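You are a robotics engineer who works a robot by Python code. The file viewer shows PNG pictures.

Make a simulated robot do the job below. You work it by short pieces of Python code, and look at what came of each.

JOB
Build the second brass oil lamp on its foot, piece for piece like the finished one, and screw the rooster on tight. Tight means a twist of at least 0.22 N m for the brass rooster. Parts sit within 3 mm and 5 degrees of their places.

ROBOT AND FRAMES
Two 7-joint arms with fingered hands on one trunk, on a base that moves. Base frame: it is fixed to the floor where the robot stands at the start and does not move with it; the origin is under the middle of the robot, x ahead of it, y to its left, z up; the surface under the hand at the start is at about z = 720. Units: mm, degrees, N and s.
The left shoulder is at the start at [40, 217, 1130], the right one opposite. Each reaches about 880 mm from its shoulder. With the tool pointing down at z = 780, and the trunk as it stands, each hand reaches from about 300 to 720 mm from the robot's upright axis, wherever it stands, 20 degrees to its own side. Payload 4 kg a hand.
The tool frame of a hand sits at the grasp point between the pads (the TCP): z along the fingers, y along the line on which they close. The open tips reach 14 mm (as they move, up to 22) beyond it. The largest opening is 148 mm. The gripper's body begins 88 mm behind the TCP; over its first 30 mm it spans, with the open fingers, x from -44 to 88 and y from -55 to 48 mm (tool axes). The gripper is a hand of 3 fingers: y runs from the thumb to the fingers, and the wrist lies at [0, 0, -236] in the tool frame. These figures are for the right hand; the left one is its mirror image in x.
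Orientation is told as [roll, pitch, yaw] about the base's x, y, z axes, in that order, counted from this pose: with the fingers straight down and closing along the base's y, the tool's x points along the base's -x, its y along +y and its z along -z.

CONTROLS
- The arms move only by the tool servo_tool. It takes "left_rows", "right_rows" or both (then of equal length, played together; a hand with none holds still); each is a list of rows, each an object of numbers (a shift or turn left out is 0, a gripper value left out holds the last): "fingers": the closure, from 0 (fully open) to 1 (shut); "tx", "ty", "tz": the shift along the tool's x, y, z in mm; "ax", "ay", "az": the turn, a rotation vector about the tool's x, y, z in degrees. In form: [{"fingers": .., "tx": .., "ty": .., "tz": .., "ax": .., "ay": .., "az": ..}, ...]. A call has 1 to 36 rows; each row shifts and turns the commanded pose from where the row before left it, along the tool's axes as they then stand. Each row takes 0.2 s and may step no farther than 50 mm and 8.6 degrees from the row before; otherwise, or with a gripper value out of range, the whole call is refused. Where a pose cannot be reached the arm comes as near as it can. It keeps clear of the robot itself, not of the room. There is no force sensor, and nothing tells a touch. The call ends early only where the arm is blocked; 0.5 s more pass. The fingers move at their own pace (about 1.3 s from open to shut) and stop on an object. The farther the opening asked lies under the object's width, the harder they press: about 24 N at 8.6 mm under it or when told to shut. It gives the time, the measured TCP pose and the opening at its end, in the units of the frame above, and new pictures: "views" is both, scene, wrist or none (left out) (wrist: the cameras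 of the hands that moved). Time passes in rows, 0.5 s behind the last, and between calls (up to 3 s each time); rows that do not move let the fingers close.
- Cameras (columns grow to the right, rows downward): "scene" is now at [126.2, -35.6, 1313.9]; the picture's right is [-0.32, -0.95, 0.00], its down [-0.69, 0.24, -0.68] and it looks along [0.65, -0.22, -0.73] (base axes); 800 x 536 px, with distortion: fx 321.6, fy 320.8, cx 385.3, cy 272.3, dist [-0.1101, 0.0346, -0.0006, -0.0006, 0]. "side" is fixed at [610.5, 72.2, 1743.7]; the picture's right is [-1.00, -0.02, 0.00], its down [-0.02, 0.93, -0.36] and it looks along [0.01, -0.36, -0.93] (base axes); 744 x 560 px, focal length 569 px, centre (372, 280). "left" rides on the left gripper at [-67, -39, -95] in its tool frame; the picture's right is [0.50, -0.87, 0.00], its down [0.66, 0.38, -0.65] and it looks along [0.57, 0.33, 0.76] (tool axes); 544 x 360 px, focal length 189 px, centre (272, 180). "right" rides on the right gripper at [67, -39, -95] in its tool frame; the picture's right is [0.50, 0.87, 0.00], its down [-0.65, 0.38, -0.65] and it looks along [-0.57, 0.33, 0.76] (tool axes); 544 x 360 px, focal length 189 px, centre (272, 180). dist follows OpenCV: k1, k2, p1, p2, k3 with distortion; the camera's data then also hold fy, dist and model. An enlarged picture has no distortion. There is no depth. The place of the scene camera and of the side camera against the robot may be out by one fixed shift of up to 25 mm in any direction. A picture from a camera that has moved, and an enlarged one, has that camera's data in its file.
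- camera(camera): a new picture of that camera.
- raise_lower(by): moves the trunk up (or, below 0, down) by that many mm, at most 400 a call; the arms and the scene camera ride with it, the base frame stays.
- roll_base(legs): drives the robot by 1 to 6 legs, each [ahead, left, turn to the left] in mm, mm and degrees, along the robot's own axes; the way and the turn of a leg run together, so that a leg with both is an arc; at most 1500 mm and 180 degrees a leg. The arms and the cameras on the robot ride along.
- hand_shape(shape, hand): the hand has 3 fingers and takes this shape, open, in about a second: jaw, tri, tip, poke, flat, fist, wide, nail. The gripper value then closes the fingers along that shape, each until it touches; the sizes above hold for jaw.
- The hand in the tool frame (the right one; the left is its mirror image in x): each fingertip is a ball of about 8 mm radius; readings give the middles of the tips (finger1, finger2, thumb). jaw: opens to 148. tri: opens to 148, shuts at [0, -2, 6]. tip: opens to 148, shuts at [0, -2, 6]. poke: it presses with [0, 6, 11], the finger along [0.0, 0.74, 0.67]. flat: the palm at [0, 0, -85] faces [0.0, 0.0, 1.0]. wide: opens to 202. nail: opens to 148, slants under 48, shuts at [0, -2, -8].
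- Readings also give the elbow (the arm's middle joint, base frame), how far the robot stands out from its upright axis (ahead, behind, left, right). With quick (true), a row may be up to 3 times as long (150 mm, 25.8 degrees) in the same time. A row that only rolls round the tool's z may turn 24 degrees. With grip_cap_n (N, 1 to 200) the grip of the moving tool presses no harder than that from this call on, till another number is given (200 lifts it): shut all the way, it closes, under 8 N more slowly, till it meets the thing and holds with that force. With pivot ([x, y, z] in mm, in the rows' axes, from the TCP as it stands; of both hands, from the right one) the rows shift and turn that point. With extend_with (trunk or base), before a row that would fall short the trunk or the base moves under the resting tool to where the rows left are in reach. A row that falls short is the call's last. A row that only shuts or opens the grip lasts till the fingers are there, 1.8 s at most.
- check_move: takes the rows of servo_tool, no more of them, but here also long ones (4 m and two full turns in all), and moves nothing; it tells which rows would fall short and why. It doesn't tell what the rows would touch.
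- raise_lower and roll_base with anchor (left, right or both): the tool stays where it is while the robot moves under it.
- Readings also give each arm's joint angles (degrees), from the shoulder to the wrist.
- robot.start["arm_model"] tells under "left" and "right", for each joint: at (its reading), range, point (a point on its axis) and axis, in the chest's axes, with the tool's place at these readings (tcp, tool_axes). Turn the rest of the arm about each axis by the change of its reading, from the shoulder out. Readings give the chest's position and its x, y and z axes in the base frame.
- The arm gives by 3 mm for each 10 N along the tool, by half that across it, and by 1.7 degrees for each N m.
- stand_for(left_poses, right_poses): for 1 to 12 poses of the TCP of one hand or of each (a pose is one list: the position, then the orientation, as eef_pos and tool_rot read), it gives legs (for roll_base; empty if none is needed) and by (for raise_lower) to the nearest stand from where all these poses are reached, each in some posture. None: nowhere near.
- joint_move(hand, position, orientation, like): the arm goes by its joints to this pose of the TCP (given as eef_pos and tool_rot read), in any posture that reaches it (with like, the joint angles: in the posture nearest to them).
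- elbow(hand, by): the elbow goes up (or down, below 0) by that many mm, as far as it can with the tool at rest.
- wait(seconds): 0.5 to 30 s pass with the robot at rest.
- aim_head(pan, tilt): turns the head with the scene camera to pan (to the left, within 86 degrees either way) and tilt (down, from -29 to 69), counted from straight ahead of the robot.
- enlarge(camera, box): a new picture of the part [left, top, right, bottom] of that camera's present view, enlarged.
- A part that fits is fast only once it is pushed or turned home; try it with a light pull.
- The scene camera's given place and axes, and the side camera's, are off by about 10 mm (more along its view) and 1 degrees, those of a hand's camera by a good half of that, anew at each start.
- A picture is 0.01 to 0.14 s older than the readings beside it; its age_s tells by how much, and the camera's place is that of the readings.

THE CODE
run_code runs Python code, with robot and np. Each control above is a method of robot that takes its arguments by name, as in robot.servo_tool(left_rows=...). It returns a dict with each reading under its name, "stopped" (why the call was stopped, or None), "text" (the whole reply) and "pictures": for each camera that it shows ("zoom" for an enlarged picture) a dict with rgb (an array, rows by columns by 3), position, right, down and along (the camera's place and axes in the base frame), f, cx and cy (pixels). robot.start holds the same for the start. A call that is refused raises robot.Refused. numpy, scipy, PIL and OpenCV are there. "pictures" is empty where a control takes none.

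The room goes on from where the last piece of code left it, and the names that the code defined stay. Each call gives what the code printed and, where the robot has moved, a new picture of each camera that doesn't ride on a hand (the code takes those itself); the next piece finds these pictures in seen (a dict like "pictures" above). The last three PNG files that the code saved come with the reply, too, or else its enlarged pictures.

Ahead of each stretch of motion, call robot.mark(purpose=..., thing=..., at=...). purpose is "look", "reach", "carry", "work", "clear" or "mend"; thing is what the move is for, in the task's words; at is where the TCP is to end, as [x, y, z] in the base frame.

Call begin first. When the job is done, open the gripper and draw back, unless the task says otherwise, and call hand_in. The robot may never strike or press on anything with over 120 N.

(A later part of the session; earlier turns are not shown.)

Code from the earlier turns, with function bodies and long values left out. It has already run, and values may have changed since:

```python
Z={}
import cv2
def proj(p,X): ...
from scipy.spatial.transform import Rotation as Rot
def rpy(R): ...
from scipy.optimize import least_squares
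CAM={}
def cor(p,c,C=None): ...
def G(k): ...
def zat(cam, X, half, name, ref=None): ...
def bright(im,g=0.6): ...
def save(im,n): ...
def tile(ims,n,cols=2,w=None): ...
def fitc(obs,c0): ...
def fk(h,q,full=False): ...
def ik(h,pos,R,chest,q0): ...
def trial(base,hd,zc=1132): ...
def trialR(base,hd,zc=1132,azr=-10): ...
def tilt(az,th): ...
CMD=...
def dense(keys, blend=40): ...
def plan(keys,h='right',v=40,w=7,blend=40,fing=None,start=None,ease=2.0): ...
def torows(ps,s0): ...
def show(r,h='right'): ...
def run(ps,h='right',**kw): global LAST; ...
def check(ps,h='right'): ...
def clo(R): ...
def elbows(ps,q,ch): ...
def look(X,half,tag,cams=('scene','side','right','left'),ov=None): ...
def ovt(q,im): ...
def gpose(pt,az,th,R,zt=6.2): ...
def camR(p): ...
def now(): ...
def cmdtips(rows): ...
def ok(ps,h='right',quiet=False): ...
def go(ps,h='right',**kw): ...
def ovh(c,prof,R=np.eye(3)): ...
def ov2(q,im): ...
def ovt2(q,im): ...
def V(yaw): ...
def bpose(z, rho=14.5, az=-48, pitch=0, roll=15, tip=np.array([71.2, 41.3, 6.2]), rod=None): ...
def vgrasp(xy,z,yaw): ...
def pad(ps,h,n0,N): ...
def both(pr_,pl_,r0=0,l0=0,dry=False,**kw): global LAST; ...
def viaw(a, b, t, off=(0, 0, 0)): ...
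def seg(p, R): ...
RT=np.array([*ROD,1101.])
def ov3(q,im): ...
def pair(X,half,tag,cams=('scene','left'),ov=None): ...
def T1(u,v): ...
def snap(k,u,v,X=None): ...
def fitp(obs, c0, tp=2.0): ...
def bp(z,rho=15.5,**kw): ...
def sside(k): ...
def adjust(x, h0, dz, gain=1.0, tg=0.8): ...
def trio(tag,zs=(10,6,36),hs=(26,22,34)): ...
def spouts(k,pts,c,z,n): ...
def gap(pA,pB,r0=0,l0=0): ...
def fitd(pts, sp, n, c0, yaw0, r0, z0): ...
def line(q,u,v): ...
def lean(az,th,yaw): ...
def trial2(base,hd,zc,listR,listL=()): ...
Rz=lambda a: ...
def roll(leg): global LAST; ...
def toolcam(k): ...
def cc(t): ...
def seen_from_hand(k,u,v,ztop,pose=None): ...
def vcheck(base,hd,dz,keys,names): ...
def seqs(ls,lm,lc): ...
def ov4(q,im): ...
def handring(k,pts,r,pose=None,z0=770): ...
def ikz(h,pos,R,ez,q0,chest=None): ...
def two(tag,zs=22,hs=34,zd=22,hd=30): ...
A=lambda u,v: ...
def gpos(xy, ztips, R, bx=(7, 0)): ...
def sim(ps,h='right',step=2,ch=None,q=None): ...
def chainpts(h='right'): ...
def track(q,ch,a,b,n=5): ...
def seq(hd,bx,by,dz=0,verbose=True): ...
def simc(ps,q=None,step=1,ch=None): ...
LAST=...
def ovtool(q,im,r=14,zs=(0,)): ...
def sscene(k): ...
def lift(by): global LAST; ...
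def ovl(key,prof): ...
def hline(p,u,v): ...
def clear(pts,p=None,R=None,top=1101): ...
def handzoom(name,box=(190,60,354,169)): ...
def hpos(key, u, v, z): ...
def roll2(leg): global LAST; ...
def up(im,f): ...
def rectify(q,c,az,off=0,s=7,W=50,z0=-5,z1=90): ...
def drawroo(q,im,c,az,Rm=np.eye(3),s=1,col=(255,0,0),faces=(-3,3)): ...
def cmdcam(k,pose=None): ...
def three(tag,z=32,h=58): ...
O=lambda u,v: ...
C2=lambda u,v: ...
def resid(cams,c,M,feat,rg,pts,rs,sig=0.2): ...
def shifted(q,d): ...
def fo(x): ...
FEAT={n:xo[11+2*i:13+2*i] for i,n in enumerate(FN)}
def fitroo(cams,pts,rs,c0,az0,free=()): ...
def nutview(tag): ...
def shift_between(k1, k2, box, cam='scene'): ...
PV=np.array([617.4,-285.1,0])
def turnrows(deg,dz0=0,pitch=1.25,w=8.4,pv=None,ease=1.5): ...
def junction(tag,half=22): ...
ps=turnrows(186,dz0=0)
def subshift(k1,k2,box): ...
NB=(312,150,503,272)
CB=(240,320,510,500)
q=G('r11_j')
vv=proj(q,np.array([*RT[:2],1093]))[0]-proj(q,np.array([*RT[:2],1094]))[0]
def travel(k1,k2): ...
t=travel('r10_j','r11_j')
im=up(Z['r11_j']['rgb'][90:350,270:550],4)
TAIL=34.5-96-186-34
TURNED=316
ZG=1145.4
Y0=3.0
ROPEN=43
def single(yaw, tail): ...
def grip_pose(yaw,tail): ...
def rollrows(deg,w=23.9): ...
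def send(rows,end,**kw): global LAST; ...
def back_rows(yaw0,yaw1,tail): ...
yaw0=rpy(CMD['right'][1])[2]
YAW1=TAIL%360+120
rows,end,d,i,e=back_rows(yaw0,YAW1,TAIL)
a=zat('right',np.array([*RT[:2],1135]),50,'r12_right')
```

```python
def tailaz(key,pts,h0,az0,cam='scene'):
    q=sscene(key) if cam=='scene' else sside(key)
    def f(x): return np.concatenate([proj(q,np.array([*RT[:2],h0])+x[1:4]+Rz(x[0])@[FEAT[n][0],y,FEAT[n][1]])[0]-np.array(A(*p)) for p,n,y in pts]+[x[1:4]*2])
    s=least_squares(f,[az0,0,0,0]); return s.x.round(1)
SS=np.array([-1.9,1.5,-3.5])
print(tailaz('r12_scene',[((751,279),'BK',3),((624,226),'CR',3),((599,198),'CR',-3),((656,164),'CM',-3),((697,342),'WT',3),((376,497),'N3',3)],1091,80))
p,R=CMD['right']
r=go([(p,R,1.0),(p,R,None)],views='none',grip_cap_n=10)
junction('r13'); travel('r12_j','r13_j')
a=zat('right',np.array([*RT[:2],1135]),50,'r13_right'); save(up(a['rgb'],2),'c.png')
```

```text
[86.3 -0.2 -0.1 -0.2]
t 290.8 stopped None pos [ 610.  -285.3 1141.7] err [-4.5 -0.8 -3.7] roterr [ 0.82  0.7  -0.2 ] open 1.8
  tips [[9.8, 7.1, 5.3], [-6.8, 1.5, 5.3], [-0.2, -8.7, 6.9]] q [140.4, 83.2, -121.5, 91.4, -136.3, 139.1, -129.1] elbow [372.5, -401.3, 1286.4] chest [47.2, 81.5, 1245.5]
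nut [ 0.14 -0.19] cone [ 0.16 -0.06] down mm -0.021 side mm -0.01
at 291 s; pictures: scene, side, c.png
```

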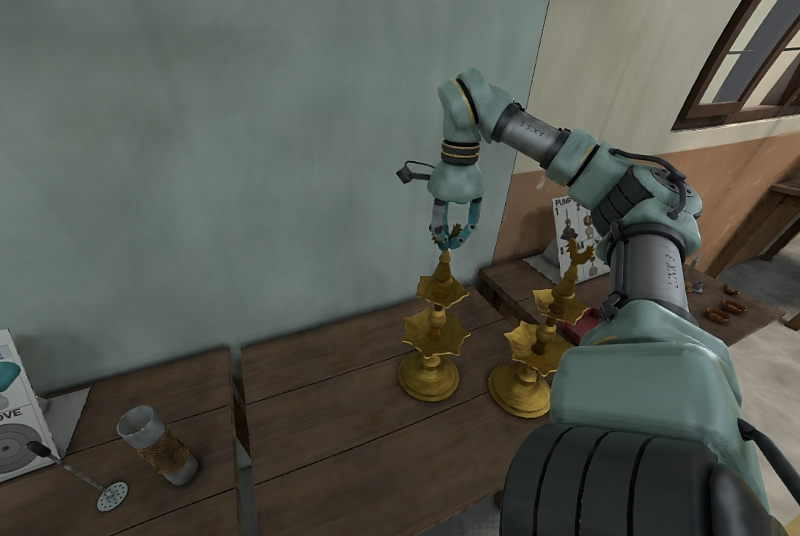

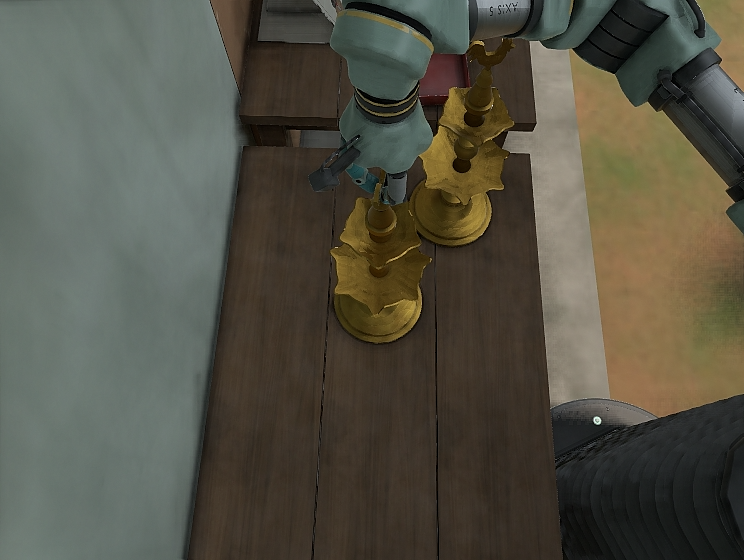

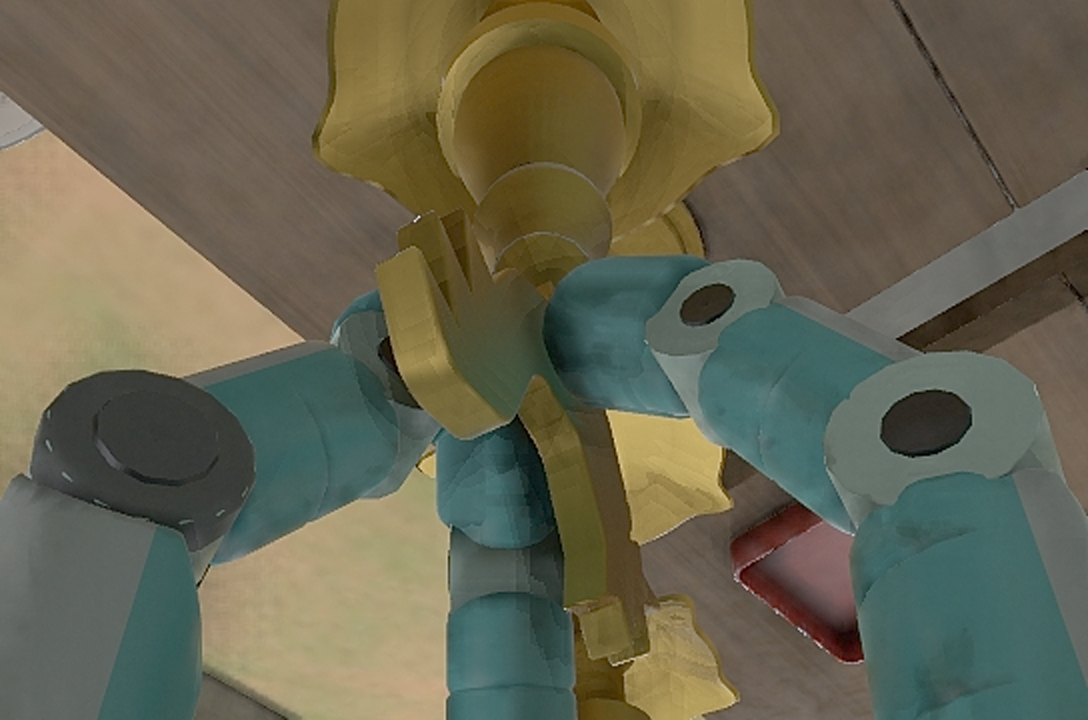

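```python
for k,u,v in (('r12_right',553,224),('r13_right',543,224)):
    print(k,hpos(k,u/2,v/2,44).round(2))
for k,u,v in (('r6_right',558,310),): print(k,hpos(k,u/2,v/2,44).round(2))
print('tip mid line',hpos('r12_right',547/2,240/2,6).round(2))
```

```text
r12_right [ 2.3  -0.35 44.  ]
r13_right [ 4.05  2.51 44.  ]
r6_right [ 2.05 -3.42 44.  ]
tip mid line [ 17.97 -10.67   6.  ]
at 291 s; pictures: none, as the robot has not moved
```

```python
PV=np.array([616.7,-284.2,0]); Y0=4.3
def stroke(deg,tail,dz=0.0,wmax=23.9):
    p,R=CMD['right']; yaw=rpy(R)[2]; p1,R1,d,i,e=grip_pose(yaw,tail); sh=R.T@(p1-p); sh[2]=dz/2
    e1=min(8.0,deg/4); body=deg-2*e1
    rows=[{'tx':float(sh[0]),'ty':float(sh[1]),'tz':float(sh[2]),'az':e1}]+rollrows(body,wmax)+[{'tz':dz/2,'az':e1}]
    R2=Rz(-deg)@R; p2=np.array([PV[0],PV[1],p[2]-dz])-R2@(d*Y0)
    return send(rows,(p2,R2),pivot=[float(v) for v in d*Y0])
robot.mark(purpose='work',thing='brass rooster',at=[617,-284,1144])
r=stroke(300,TAIL,dz=1.0); TAIL-=300; TURNED+=300
junction('r14'); GAP=3.8-travel('r13_j','r14_j'); print('gap',GAP)
a=zat('right',np.array([*RT[:2],1135]),50,'r14_right'); tile([bright(Z['r14_j']['rgb']),up(a['rgb'],1.45)],'t1.png')
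```

```text
t 294.2 stopped None pos [ 610.7 -290.2 1140.9] err [-3.2 -2.8 -3.5] roterr [ 0.67  0.27 -0.3 ] open 1.7
  tips [[11.4, 6.3, 6.1], [-5.2, 2.2, 5.0], [-0.7, -8.2, 6.2]] q [107.7, 84.4, -84.3, 91.3, -148.0, 149.1, 163.1] elbow [376.9, -400.0, 1266.4] chest [48.6, 80.3, 1243.7]
nut [-1.51  6.37] cone [-0.28  0.51] down mm 0.988 side mm -0.06
gap 2.811935380959595
at 294 s; pictures: scene, side, t1.png
```

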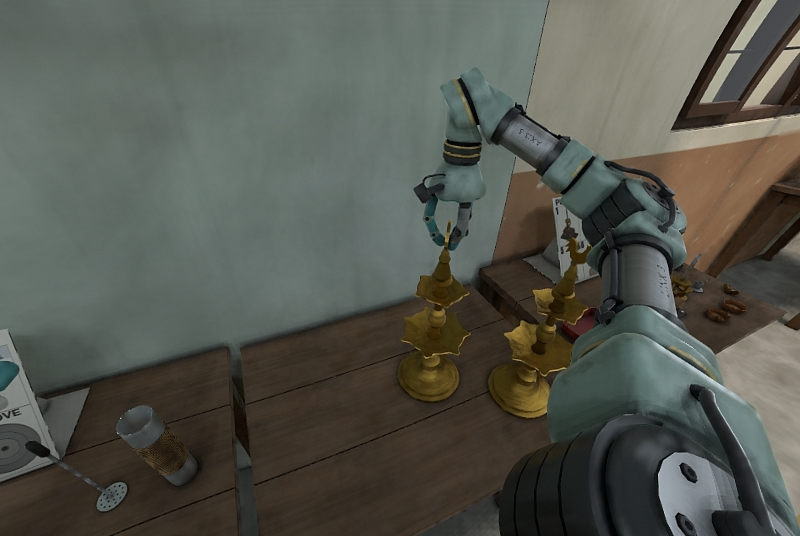

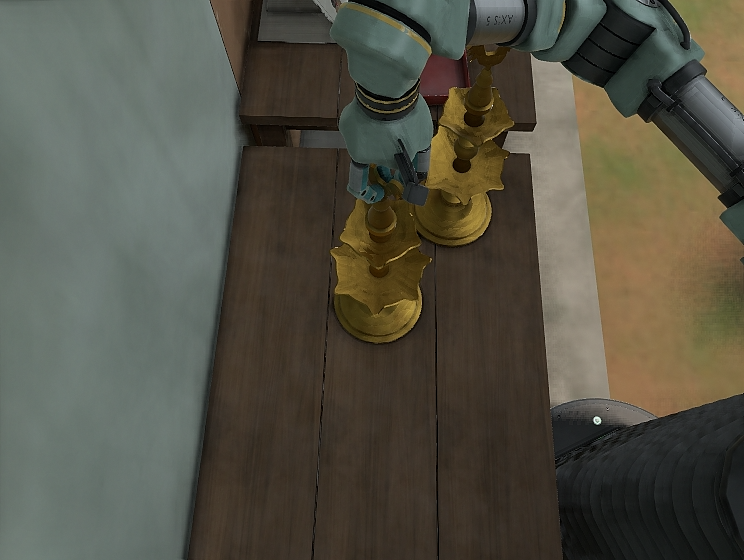

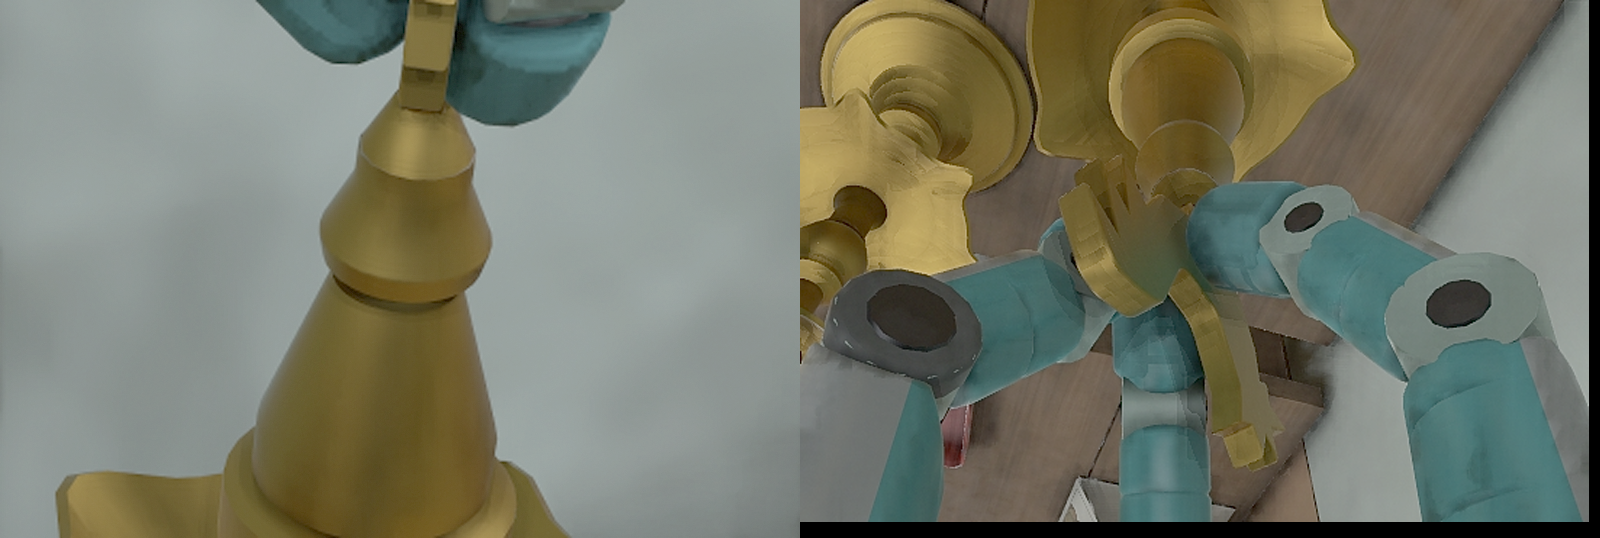

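```python
TAIL=145.5; ZG=1145.0
def regrip(yaw1,tail,cap=10):
    rows,end,d,i,e=back_rows(rpy(CMD['right'][1])[2],yaw1,tail); print('single finger',i,'misalign',round(e,1))
    rows[-1]['fingers']=float(clo(30)); rows+=[{'fingers':1.0}]
    return send(rows,end,grip_cap_n=cap)
robot.mark(purpose='work',thing='brass rooster',at=[617,-284,1144])
r=regrip(TAIL+60-2,TAIL)
a=zat('right',np.array([*RT[:2],1135]),50,'r15_right'); junction('r15'); travel('r14_j','r15_j')
T=np.array(r['right_fingertips']); Rr=np.linalg.norm(T[:,:2],axis=1); print(Rr.round(1))
if Rr.max()<14.5:
    r=stroke(305,TAIL,dz=1.0); TAIL=TAIL-2-305+6; TURNED+=301
    junction('r16'); GAP-=travel('r14_j','r16_j'); print('gap',GAP,TAIL%360)
    b=zat('right',np.array([*RT[:2],1135]),50,'r16_right'); tile([bright(Z['r16_j']['rgb']),up(b['rgb'],1.45),bright(Z['r15_j']['rgb']),up(a['rgb'],1.45)],'t1.png')
```

```text
single finger 2 misalign 2.0
t 301.2 stopped None pos [ 617.3 -282.9 1141.7] err [-2.  -2.2 -3.3] roterr [ 0.5   0.11 -0.2 ] open 2.6
  tips [[5.9, 3.2, 4.7], [-11.4, 5.9, 6.4], [-0.3, -6.9, 5.9]] q [133.6, 82.9, -114.8, 91.0, -136.9, 138.4, -133.4] elbow [378.2, -402.5, 1285.8] chest [48.0, 81.2, 1246.5]
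nut [0.33 1.19] cone [ 0.12 -0.72] down mm 0.308 side mm 0.06
[ 6.7 12.8  6.9]
t 304.8 stopped None pos [ 614.5 -280.6 1140.8] err [-0.8 -0.5 -3.2] roterr [ 0.69  0.37 -0.4 ] open 2.6
  tips [[6.6, 2.6, 4.5], [-11.4, 5.9, 6.4], [-0.3, -6.9, 5.9]] q [99.6, 83.8, -76.3, 92.1, -148.0, 148.5, 164.9] elbow [379.9, -399.1, 1266.8] chest [47.6, 80.9, 1248.1]
nut [-1.3   7.32] cone [-0.51 -1.38] down mm 1.443 side mm 0.06
gap 1.3686668879282353 204.5
at 305 s; pictures: scene, side, t1.png
```

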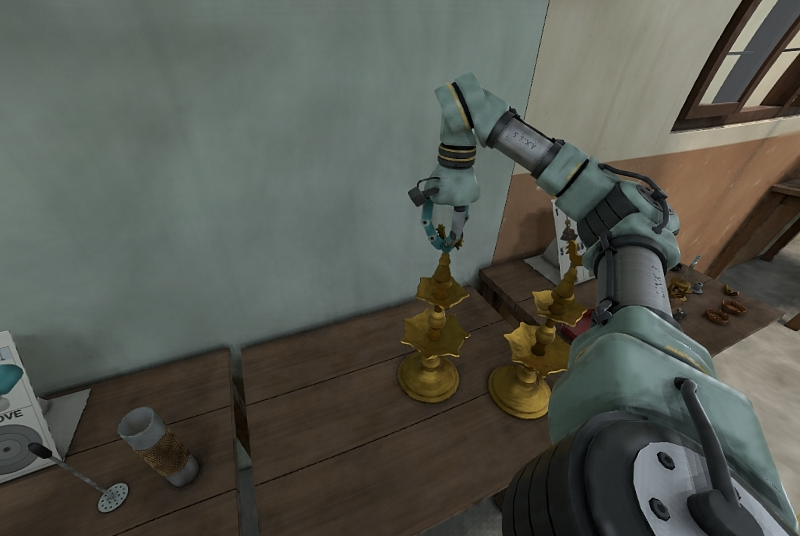

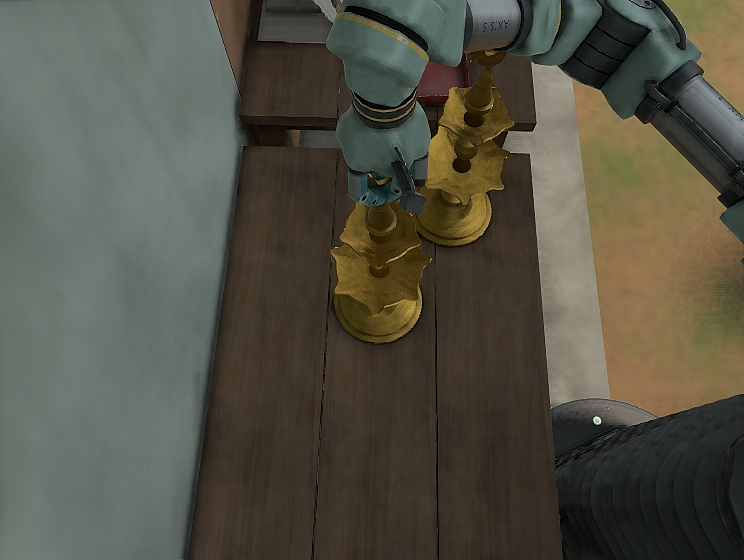

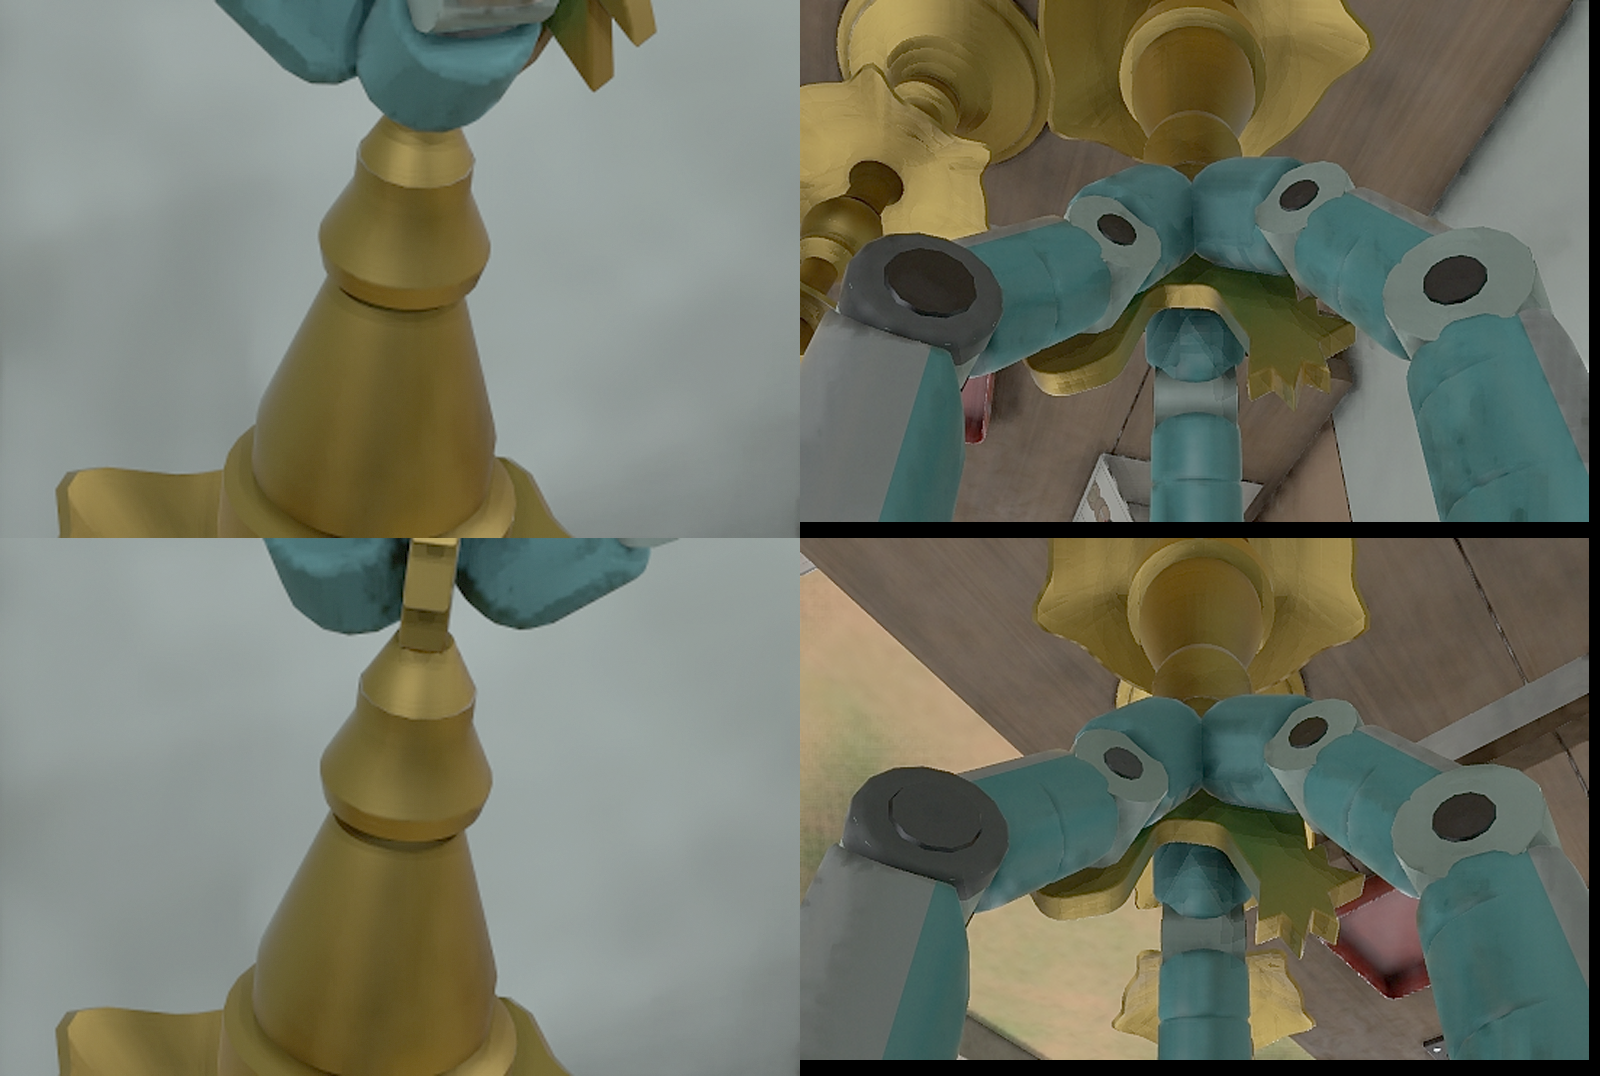

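```python
ims=[up(Z[k]['rgb'][250:340,310:490],4) for k in ('r11_j','r12_j','r14_j','r15_j','r16_j')]; tile(ims,'t1.png')
def edges(k):
    g=Z[k]['rgb'].astype(float); col=g[270:330,392:408].mean(1); print(k,[(270+i,int(c[0]),int(c[2])) for i,c in enumerate(col) if 20<=i<=46 and i%1==0])
for k in ('r11_j','r14_j','r16_j'): edges(k)
DB=(215,420,300,536)
for k1,k2 in (('r11_j','r14_j'),('r14_j','r16_j')): print(subshift(k1,k2,NB),subshift(k1,k2,DB),subshift(k1,k2,(470,430,560,530)))
print(LAST['trunk travel left (down, up)'])
```

```text
r11_j [(290, 60, 7), (291, 59, 6), (292, 60, 9), (293, 57, 11), (294, 49, 9), (295, 40, 7), (296, 37, 8), (297, 38, 11), (298, 38, 11), (299, 38, 11), (300, 38, 10), (301, 37, 10), (302, 37, 10), (303, 36, 9), (304, 37, 10), (305, 39, 10), (306, 42, 12), (307, 43, 12), (308, 46, 13), (309, 49, 15), (310, 52, 17), (311, 54, 16), (312, 54, 15), (313, 56, 15), (314, 57, 15), (315, 59, 16), (316, 59, 15)]
r14_j [(290, 61, 7), (291, 61, 6), (292, 61, 7), (293, 62, 7), (294, 61, 7), (295, 61, 6), (296, 61, 7), (297, 61, 6), (298, 62, 7), (299, 63, 9), (300, 57, 8), (301, 47, 6), (302, 40, 6), (303, 37, 8), (304, 35, 9), (305, 35, 9), (306, 34, 8), (307, 33, 8), (308, 33, 8), (309, 32, 7), (310, 32, 7), (311, 35, 7), (312, 39, 9), (313, 43, 10), (314, 45, 10), (315, 48, 11), (316, 51, 13)]
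r16_j [(290, 58, 8), (291, 60, 7), (292, 62, 7), (293, 63, 7), (294, 62, 7), (295, 62, 7), (296, 61, 7), (297, 62, 7), (298, 62, 7), (299, 63, 7), (300, 63, 7), (301, 63, 7), (302, 62, 6), (303, 62, 7), (304, 62, 7), (305, 64, 8), (306, 62, 8), (307, 58, 8), (308, 48, 7), (309, 34, 3), (310, 24, 1), (311, 22, 1), (312, 28, 4), (313, 34, 6), (314, 39, 8), (315, 42, 10), (316, 42, 8)]
(array([-1.88,  7.13]), 0.995) (array([ 0.13, -0.15]), 0.996) (array([-0.04, -1.79]), 0.996)
(array([-1.3 ,  7.32]), 0.992) (array([ 0.08, -1.88]), 0.995) (array([-0.81, -3.11]), 0.995)
[-414.0, 91.0]
at 305 s; pictures: t1.png
```

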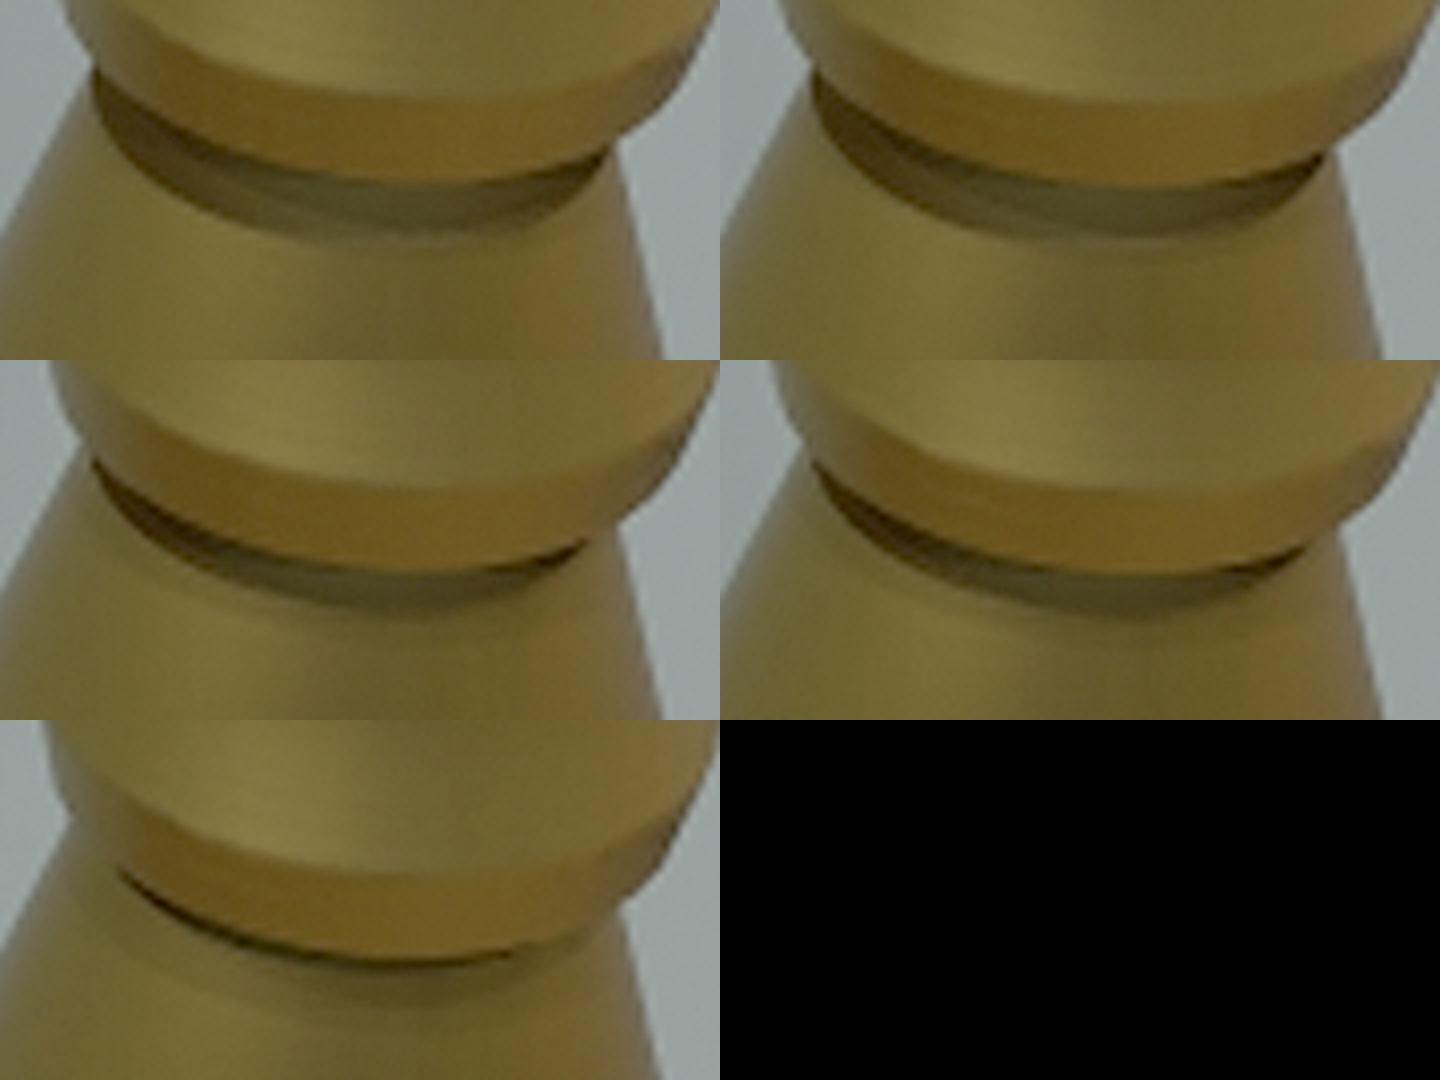

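```python
GAP=1.9; TAIL=204.0; ZG=1144.3
robot.mark(purpose='work',thing='brass rooster',at=[617,-284,1143])
r=regrip(TAIL-1,TAIL)
a=zat('right',np.array([*RT[:2],1135]),50,'r17_right'); junction('r17')
T=np.array(r['right_fingertips']); Rr=np.linalg.norm(T[:,:2],axis=1); print(Rr.round(1))
if Rr.max()<14.5:
    r=stroke(306,TAIL,dz=1.0); TAIL=TAIL-1-306+3; TURNED+=304
    junction('r18'); print(subshift('r16_j','r18_j',NB),subshift('r16_j','r18_j',DB),TAIL%360)
    b=zat('right',np.array([*RT[:2],1135]),50,'r18_right'); tile([bright(Z['r18_j']['rgb']),up(b['rgb'],1.45),bright(Z['r17_j']['rgb']),up(a['rgb'],1.45)],'t1.png')
```

```text
single finger 0 misalign 1.0
t 312.1 stopped None pos [ 617.3 -291.8 1140.7] err [-1.1 -3.6 -3.6] roterr [ 0.5  0.1 -0.4] open 6.1
  tips [[9.4, 5.2, 7.1], [-6.0, 5.2, 6.8], [-0.3, -15.3, 6.2]] q [123.9, 84.0, -103.7, 90.5, -141.0, 141.6, -136.2] elbow [372.9, -405.6, 1278.7] chest [49.7, 81.7, 1249.3]
[10.7  7.9 15.3]
at 312 s; pictures: scene, side, 903_zoom.png, 905_zoom.png
```

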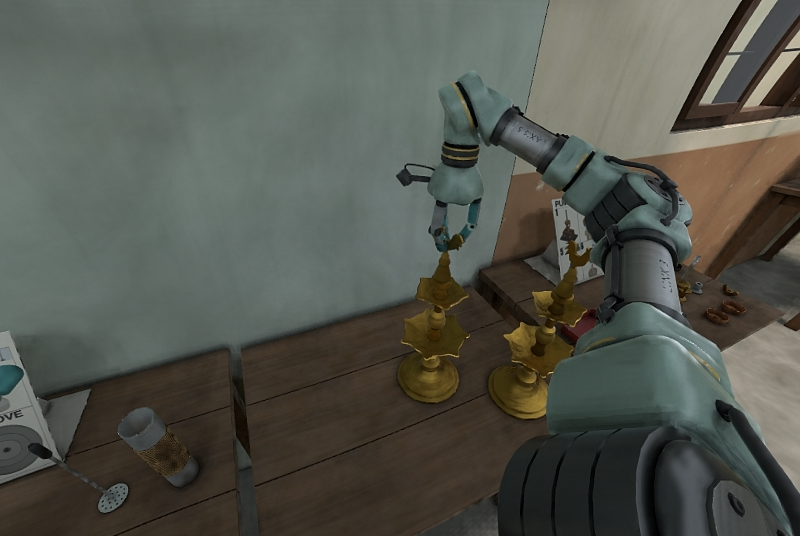

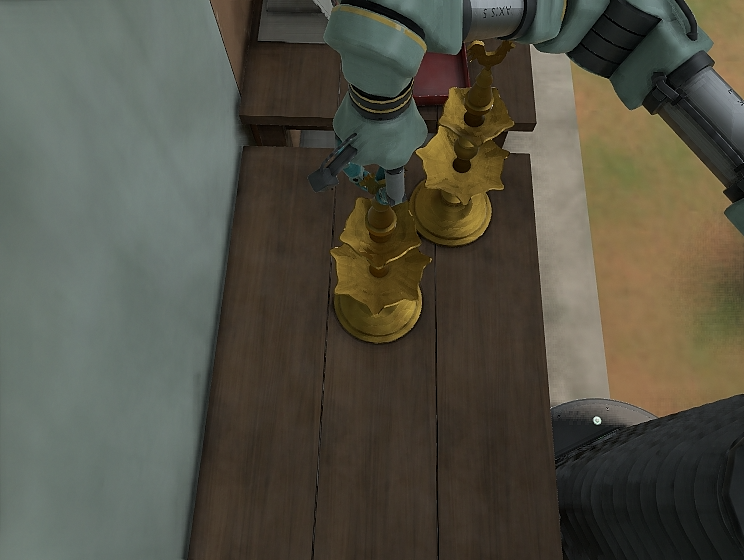

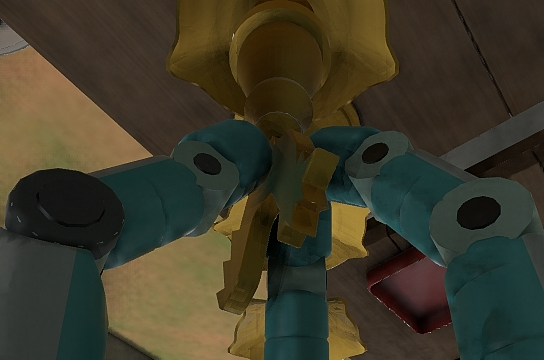

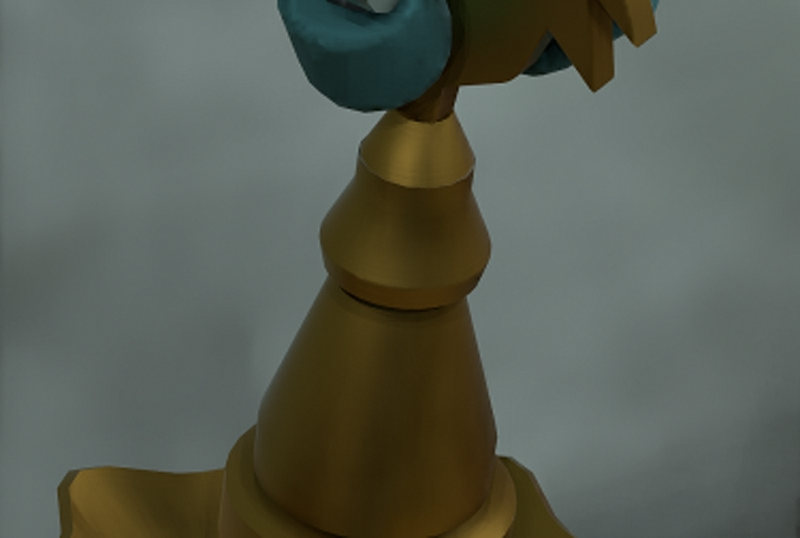

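```python
rr=robot.camera(camera='right'); print({k:rr[k] for k in rr if 'right_' in k or k=='time'})
a=zat('right',np.array([*RT[:2],1135]),36,'r17b_right'); save(up(a['rgb'],2),'c.png'); nutview('r17b')
```

```text
{}
at 312 s; pictures: c.png, a.png, b.png
```

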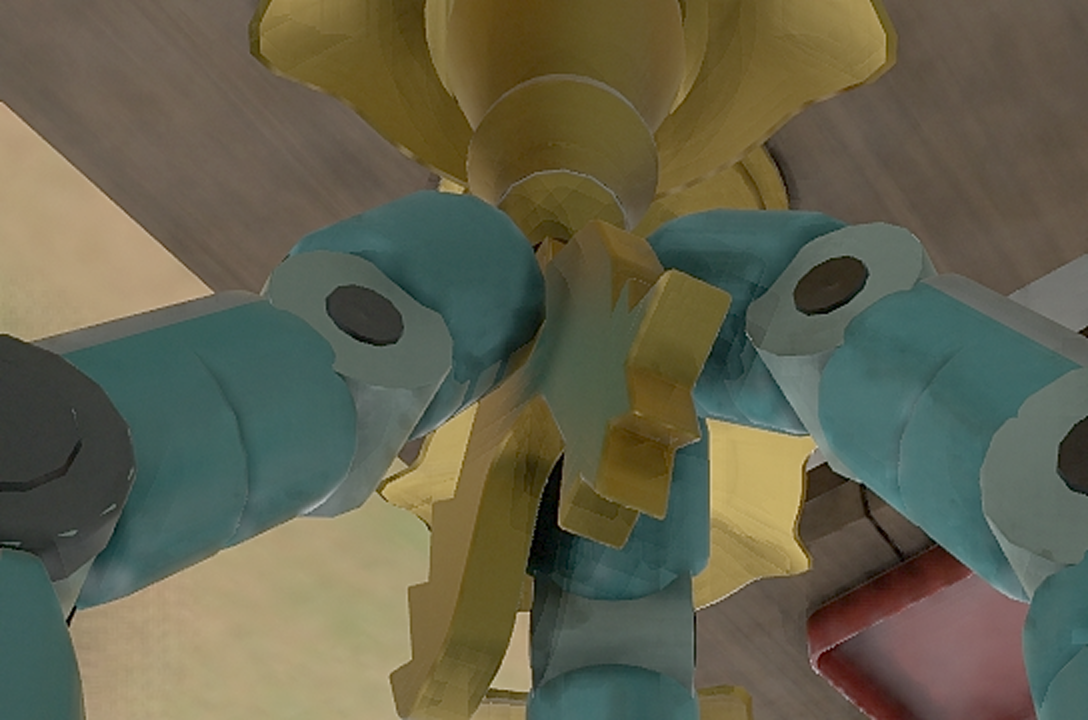

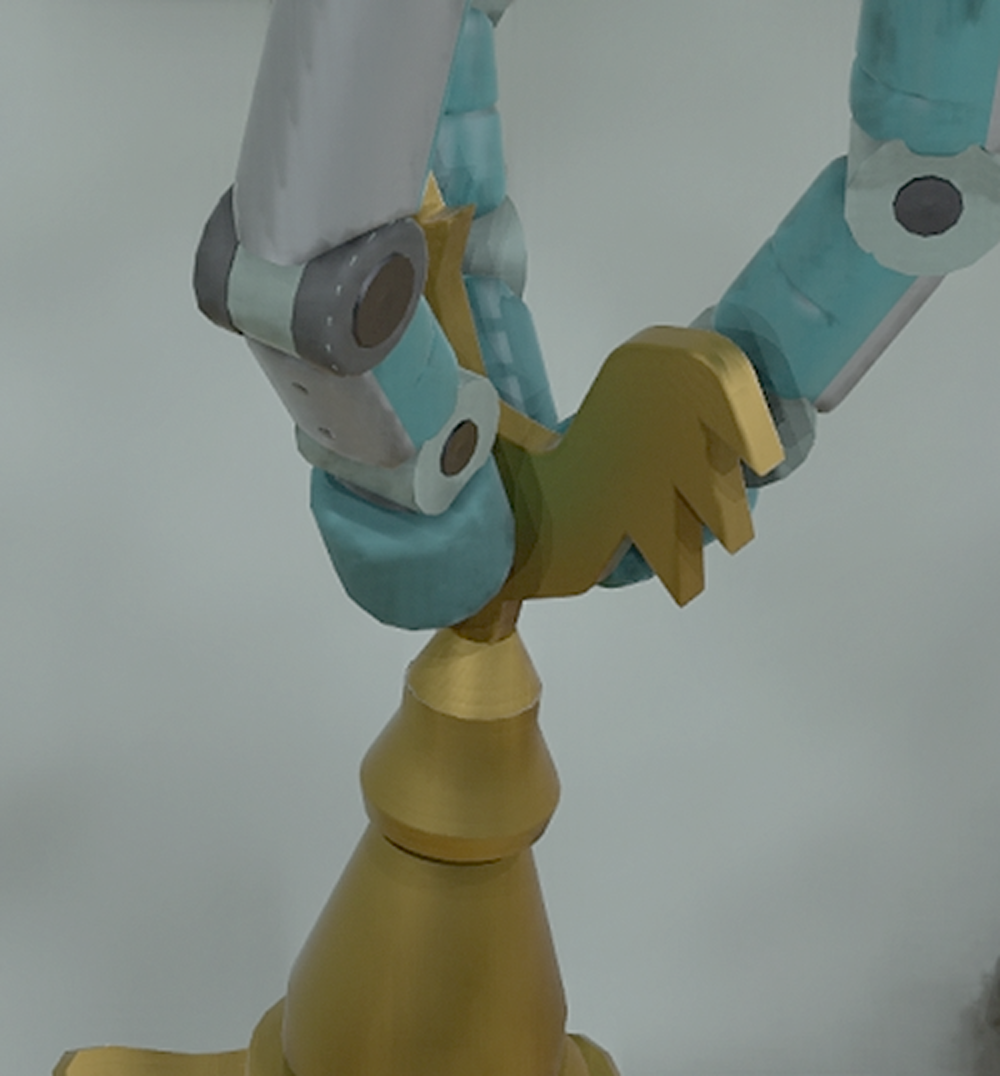

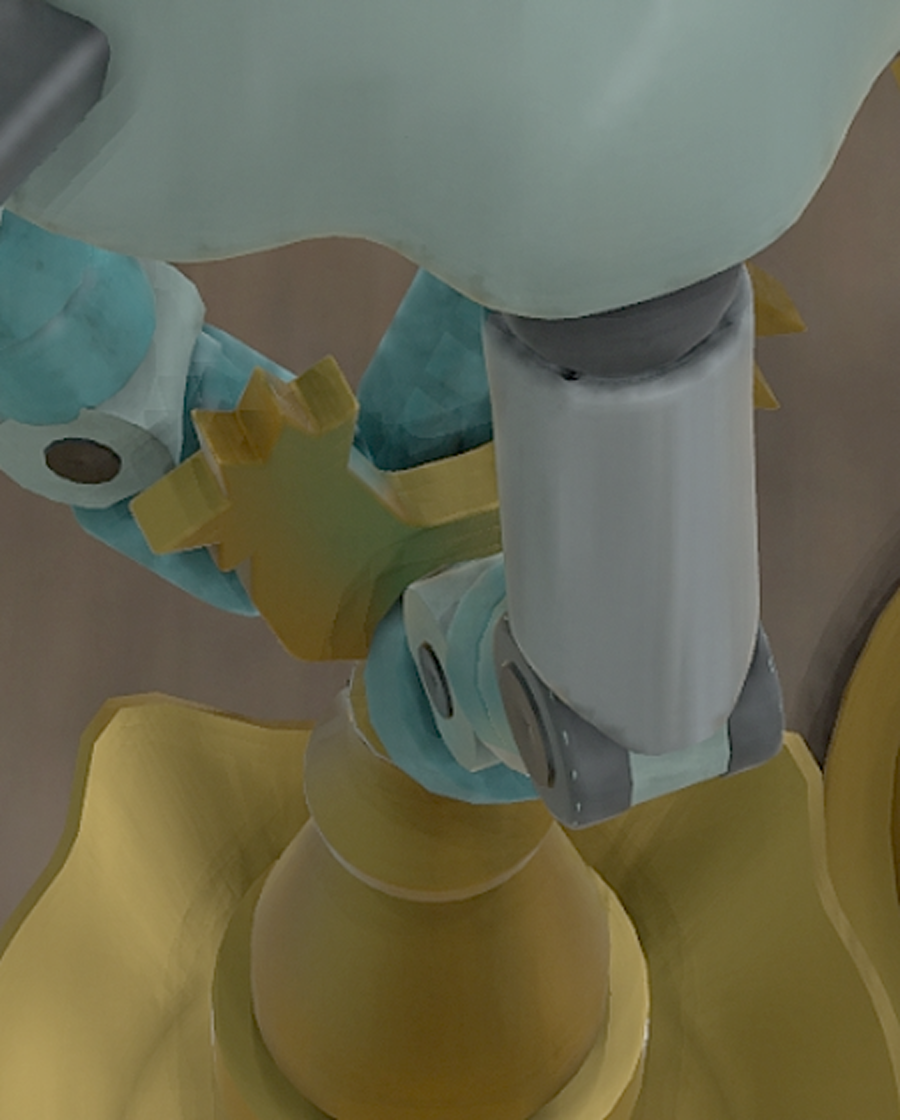

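```python
Y0=4.8
def stroke(deg,tail,dz=0.0,wmax=23.9,**kw):
    p,R=CMD['right']; yaw=rpy(R)[2]; p1,R1,d,i,e=grip_pose(yaw,tail); sh=R.T@(p1-p); sh[2]=dz/2
    e1=min(8.0,deg/4); body=deg-2*e1
    rows=[{'tx':float(sh[0]),'ty':float(sh[1]),'tz':float(sh[2]),'az':e1}]+rollrows(body,wmax)+[{'tz':dz/2,'az':e1}]
    R2=Rz(-deg)@R; p2=np.array([PV[0],PV[1],p[2]-dz])-R2@(d*Y0)
    return send(rows,(p2,R2),pivot=[float(v) for v in d*Y0],**kw)
r=stroke(306,TAIL,dz=1.0,grip_cap_n=14); TAIL=TAIL-1-306+3; TURNED+=304
junction('r18'); print(subshift('r16_j','r18_j',NB),subshift('r16_j','r18_j',DB),TAIL%360)
b=zat('right',np.array([*RT[:2],1135]),36,'r18_right'); tile([bright(Z['r18_j']['rgb']),up(b['rgb'],1.45)],'t1.png')
```

```text
t 315.7 stopped None pos [ 620.1 -286.6 1139.8] err [-1.3 -1.3 -3.5] roterr [ 0.34  0.13 -0.5 ] open 6.5
  tips [[6.6, 3.8, 5.5], [-4.8, 4.2, 4.3], [0.2, -12.7, 6.0]] q [94.8, 83.5, -71.7, 90.5, -149.5, 148.6, 164.9] elbow [385.0, -397.7, 1263.3] chest [47.1, 81.7, 1251.9]
(array([-0.3 ,  6.83]), 0.996) (array([ 1.6 , -2.09]), 0.993) 260.0
at 316 s; pictures: scene, side, t1.png
```

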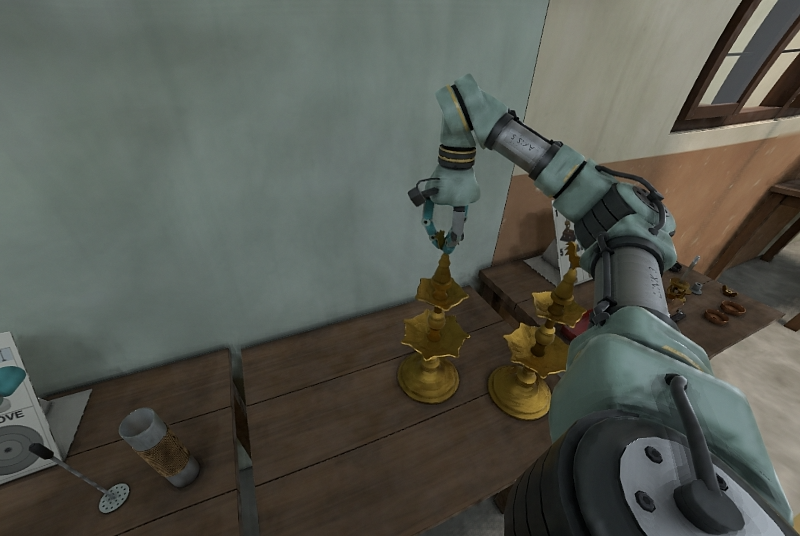

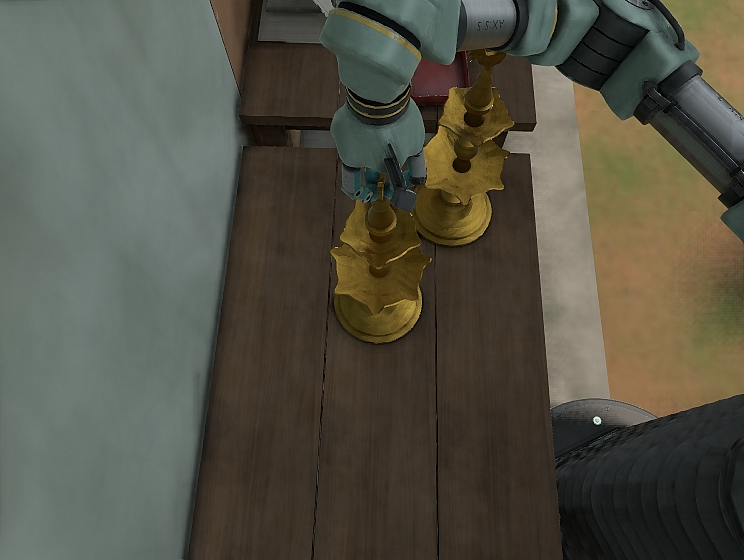

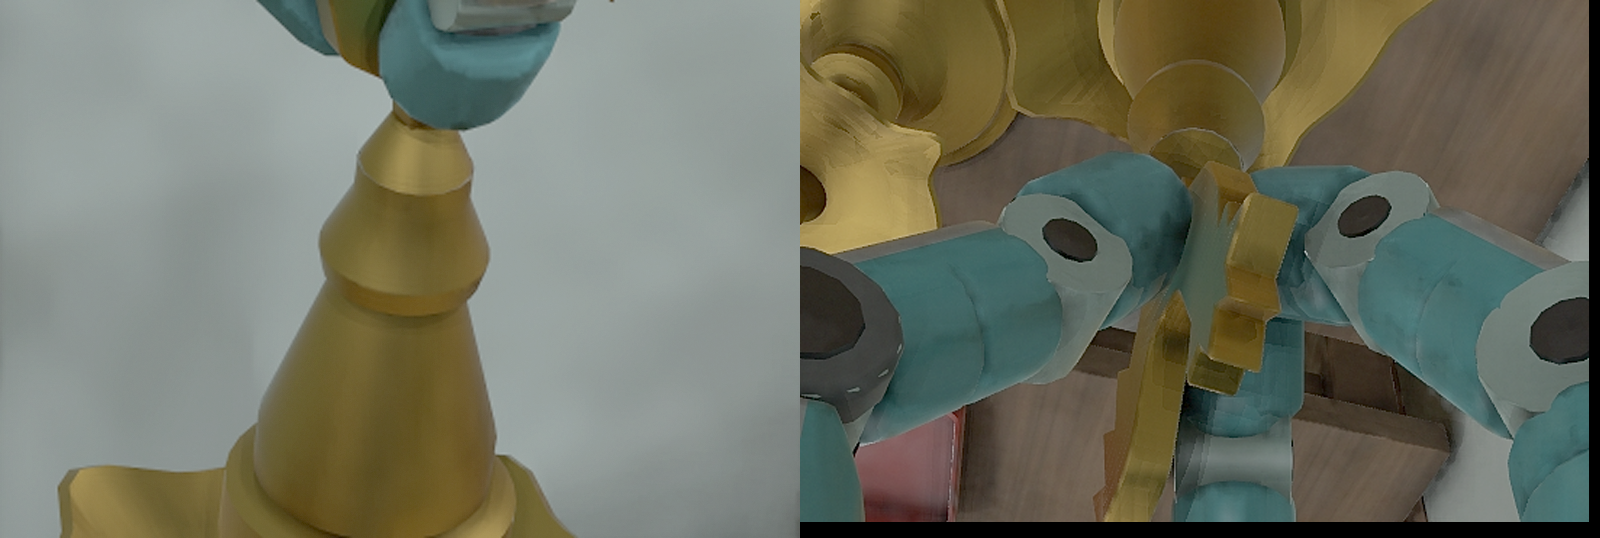

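```python
TAIL=264.0; ZG=1143.5; Y0=4.5
def hz(name):
    r=robot.enlarge(camera='right',box=[205,75,365,181]); Z[name]=r['pictures']['zoom']; CAM[name]='right'; return Z[name]['rgb']
robot.mark(purpose='work',thing='brass rooster',at=[617,-284,1143])
r=regrip(TAIL-180-2,TAIL,cap=16)
T=np.array(r['right_fingertips']); Rr=np.linalg.norm(T[:,:2],axis=1); print(Rr.round(1))
a=zat('right',np.array([*RT[:2],1135]),36,'r19_right'); junction('r19')
q=G('r19_right'); raw=cor(robot.camera(camera='right')['pictures']['right'],'right'); uvc=proj(raw,np.array([*RT[:2],1135]))[0]; print(uvc)
def hz(name,c=uvc):
    r=robot.enlarge(camera='right',box=[float(round(c[0]-100)),float(round(c[1]-46)),float(round(c[0]+100)),float(round(c[1]+86))]); Z[name]=r['pictures']['zoom']; CAM[name]='right'; return bright(Z[name]['rgb'])
i0=hz('h19')
if Rr.max()<16.5:
    r=stroke(140,TAIL-2,dz=0.5); TAIL=TAIL-2-140
    junction('r20'); i1=hz('h20'); print(subshift('r18_j','r20_j',NB),subshift('r18_j','r20_j',DB),TAIL%360)
    tile([up(Z['h19']['rgb'],1.45),up(Z['h20']['rgb'],1.45),bright(Z['r19_j']['rgb']),bright(Z['r20_j']['rgb'])],'t1.png')
```

```text
single finger 0 misalign 2.0
t 321.5 stopped None pos [ 609.7 -286.2 1139.9] err [-2.5 -2.6 -3.6] roterr [ 0.55  0.32 -0.6 ] open 6.1
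  tips [[9.6, 6.6, 5.6], [-8.0, 5.7, 6.7], [-0.2, -13.7, 5.9]] q [108.2, 84.7, -86.3, 92.5, -144.8, 145.5, -16.4] elbow [377.0, -399.8, 1271.4] chest [46.9, 81.6, 1251.9]
[11.6  9.8 13.7]
[267.77618906 171.7189281 ]
t 323.7 stopped None pos [ 619.2 -283.4 1138.3] err [-1.3 -1.6 -4.7] roterr [ 0.87  0.3  -0.5 ] open 6.8
  tips [[6.2, 2.9, 3.8], [-4.6, 4.8, 5.2], [0.4, -13.2, 6.1]] q [93.9, 83.3, -70.9, 90.5, -148.8, 148.2, 120.5] elbow [385.5, -400.3, 1265.5] chest [48.6, 79.4, 1253.8]
(array([-0.37,  2.85]), 0.996) (array([ 0.66, -1.04]), 0.995) 122.0
at 324 s; pictures: scene, side, t1.png
```

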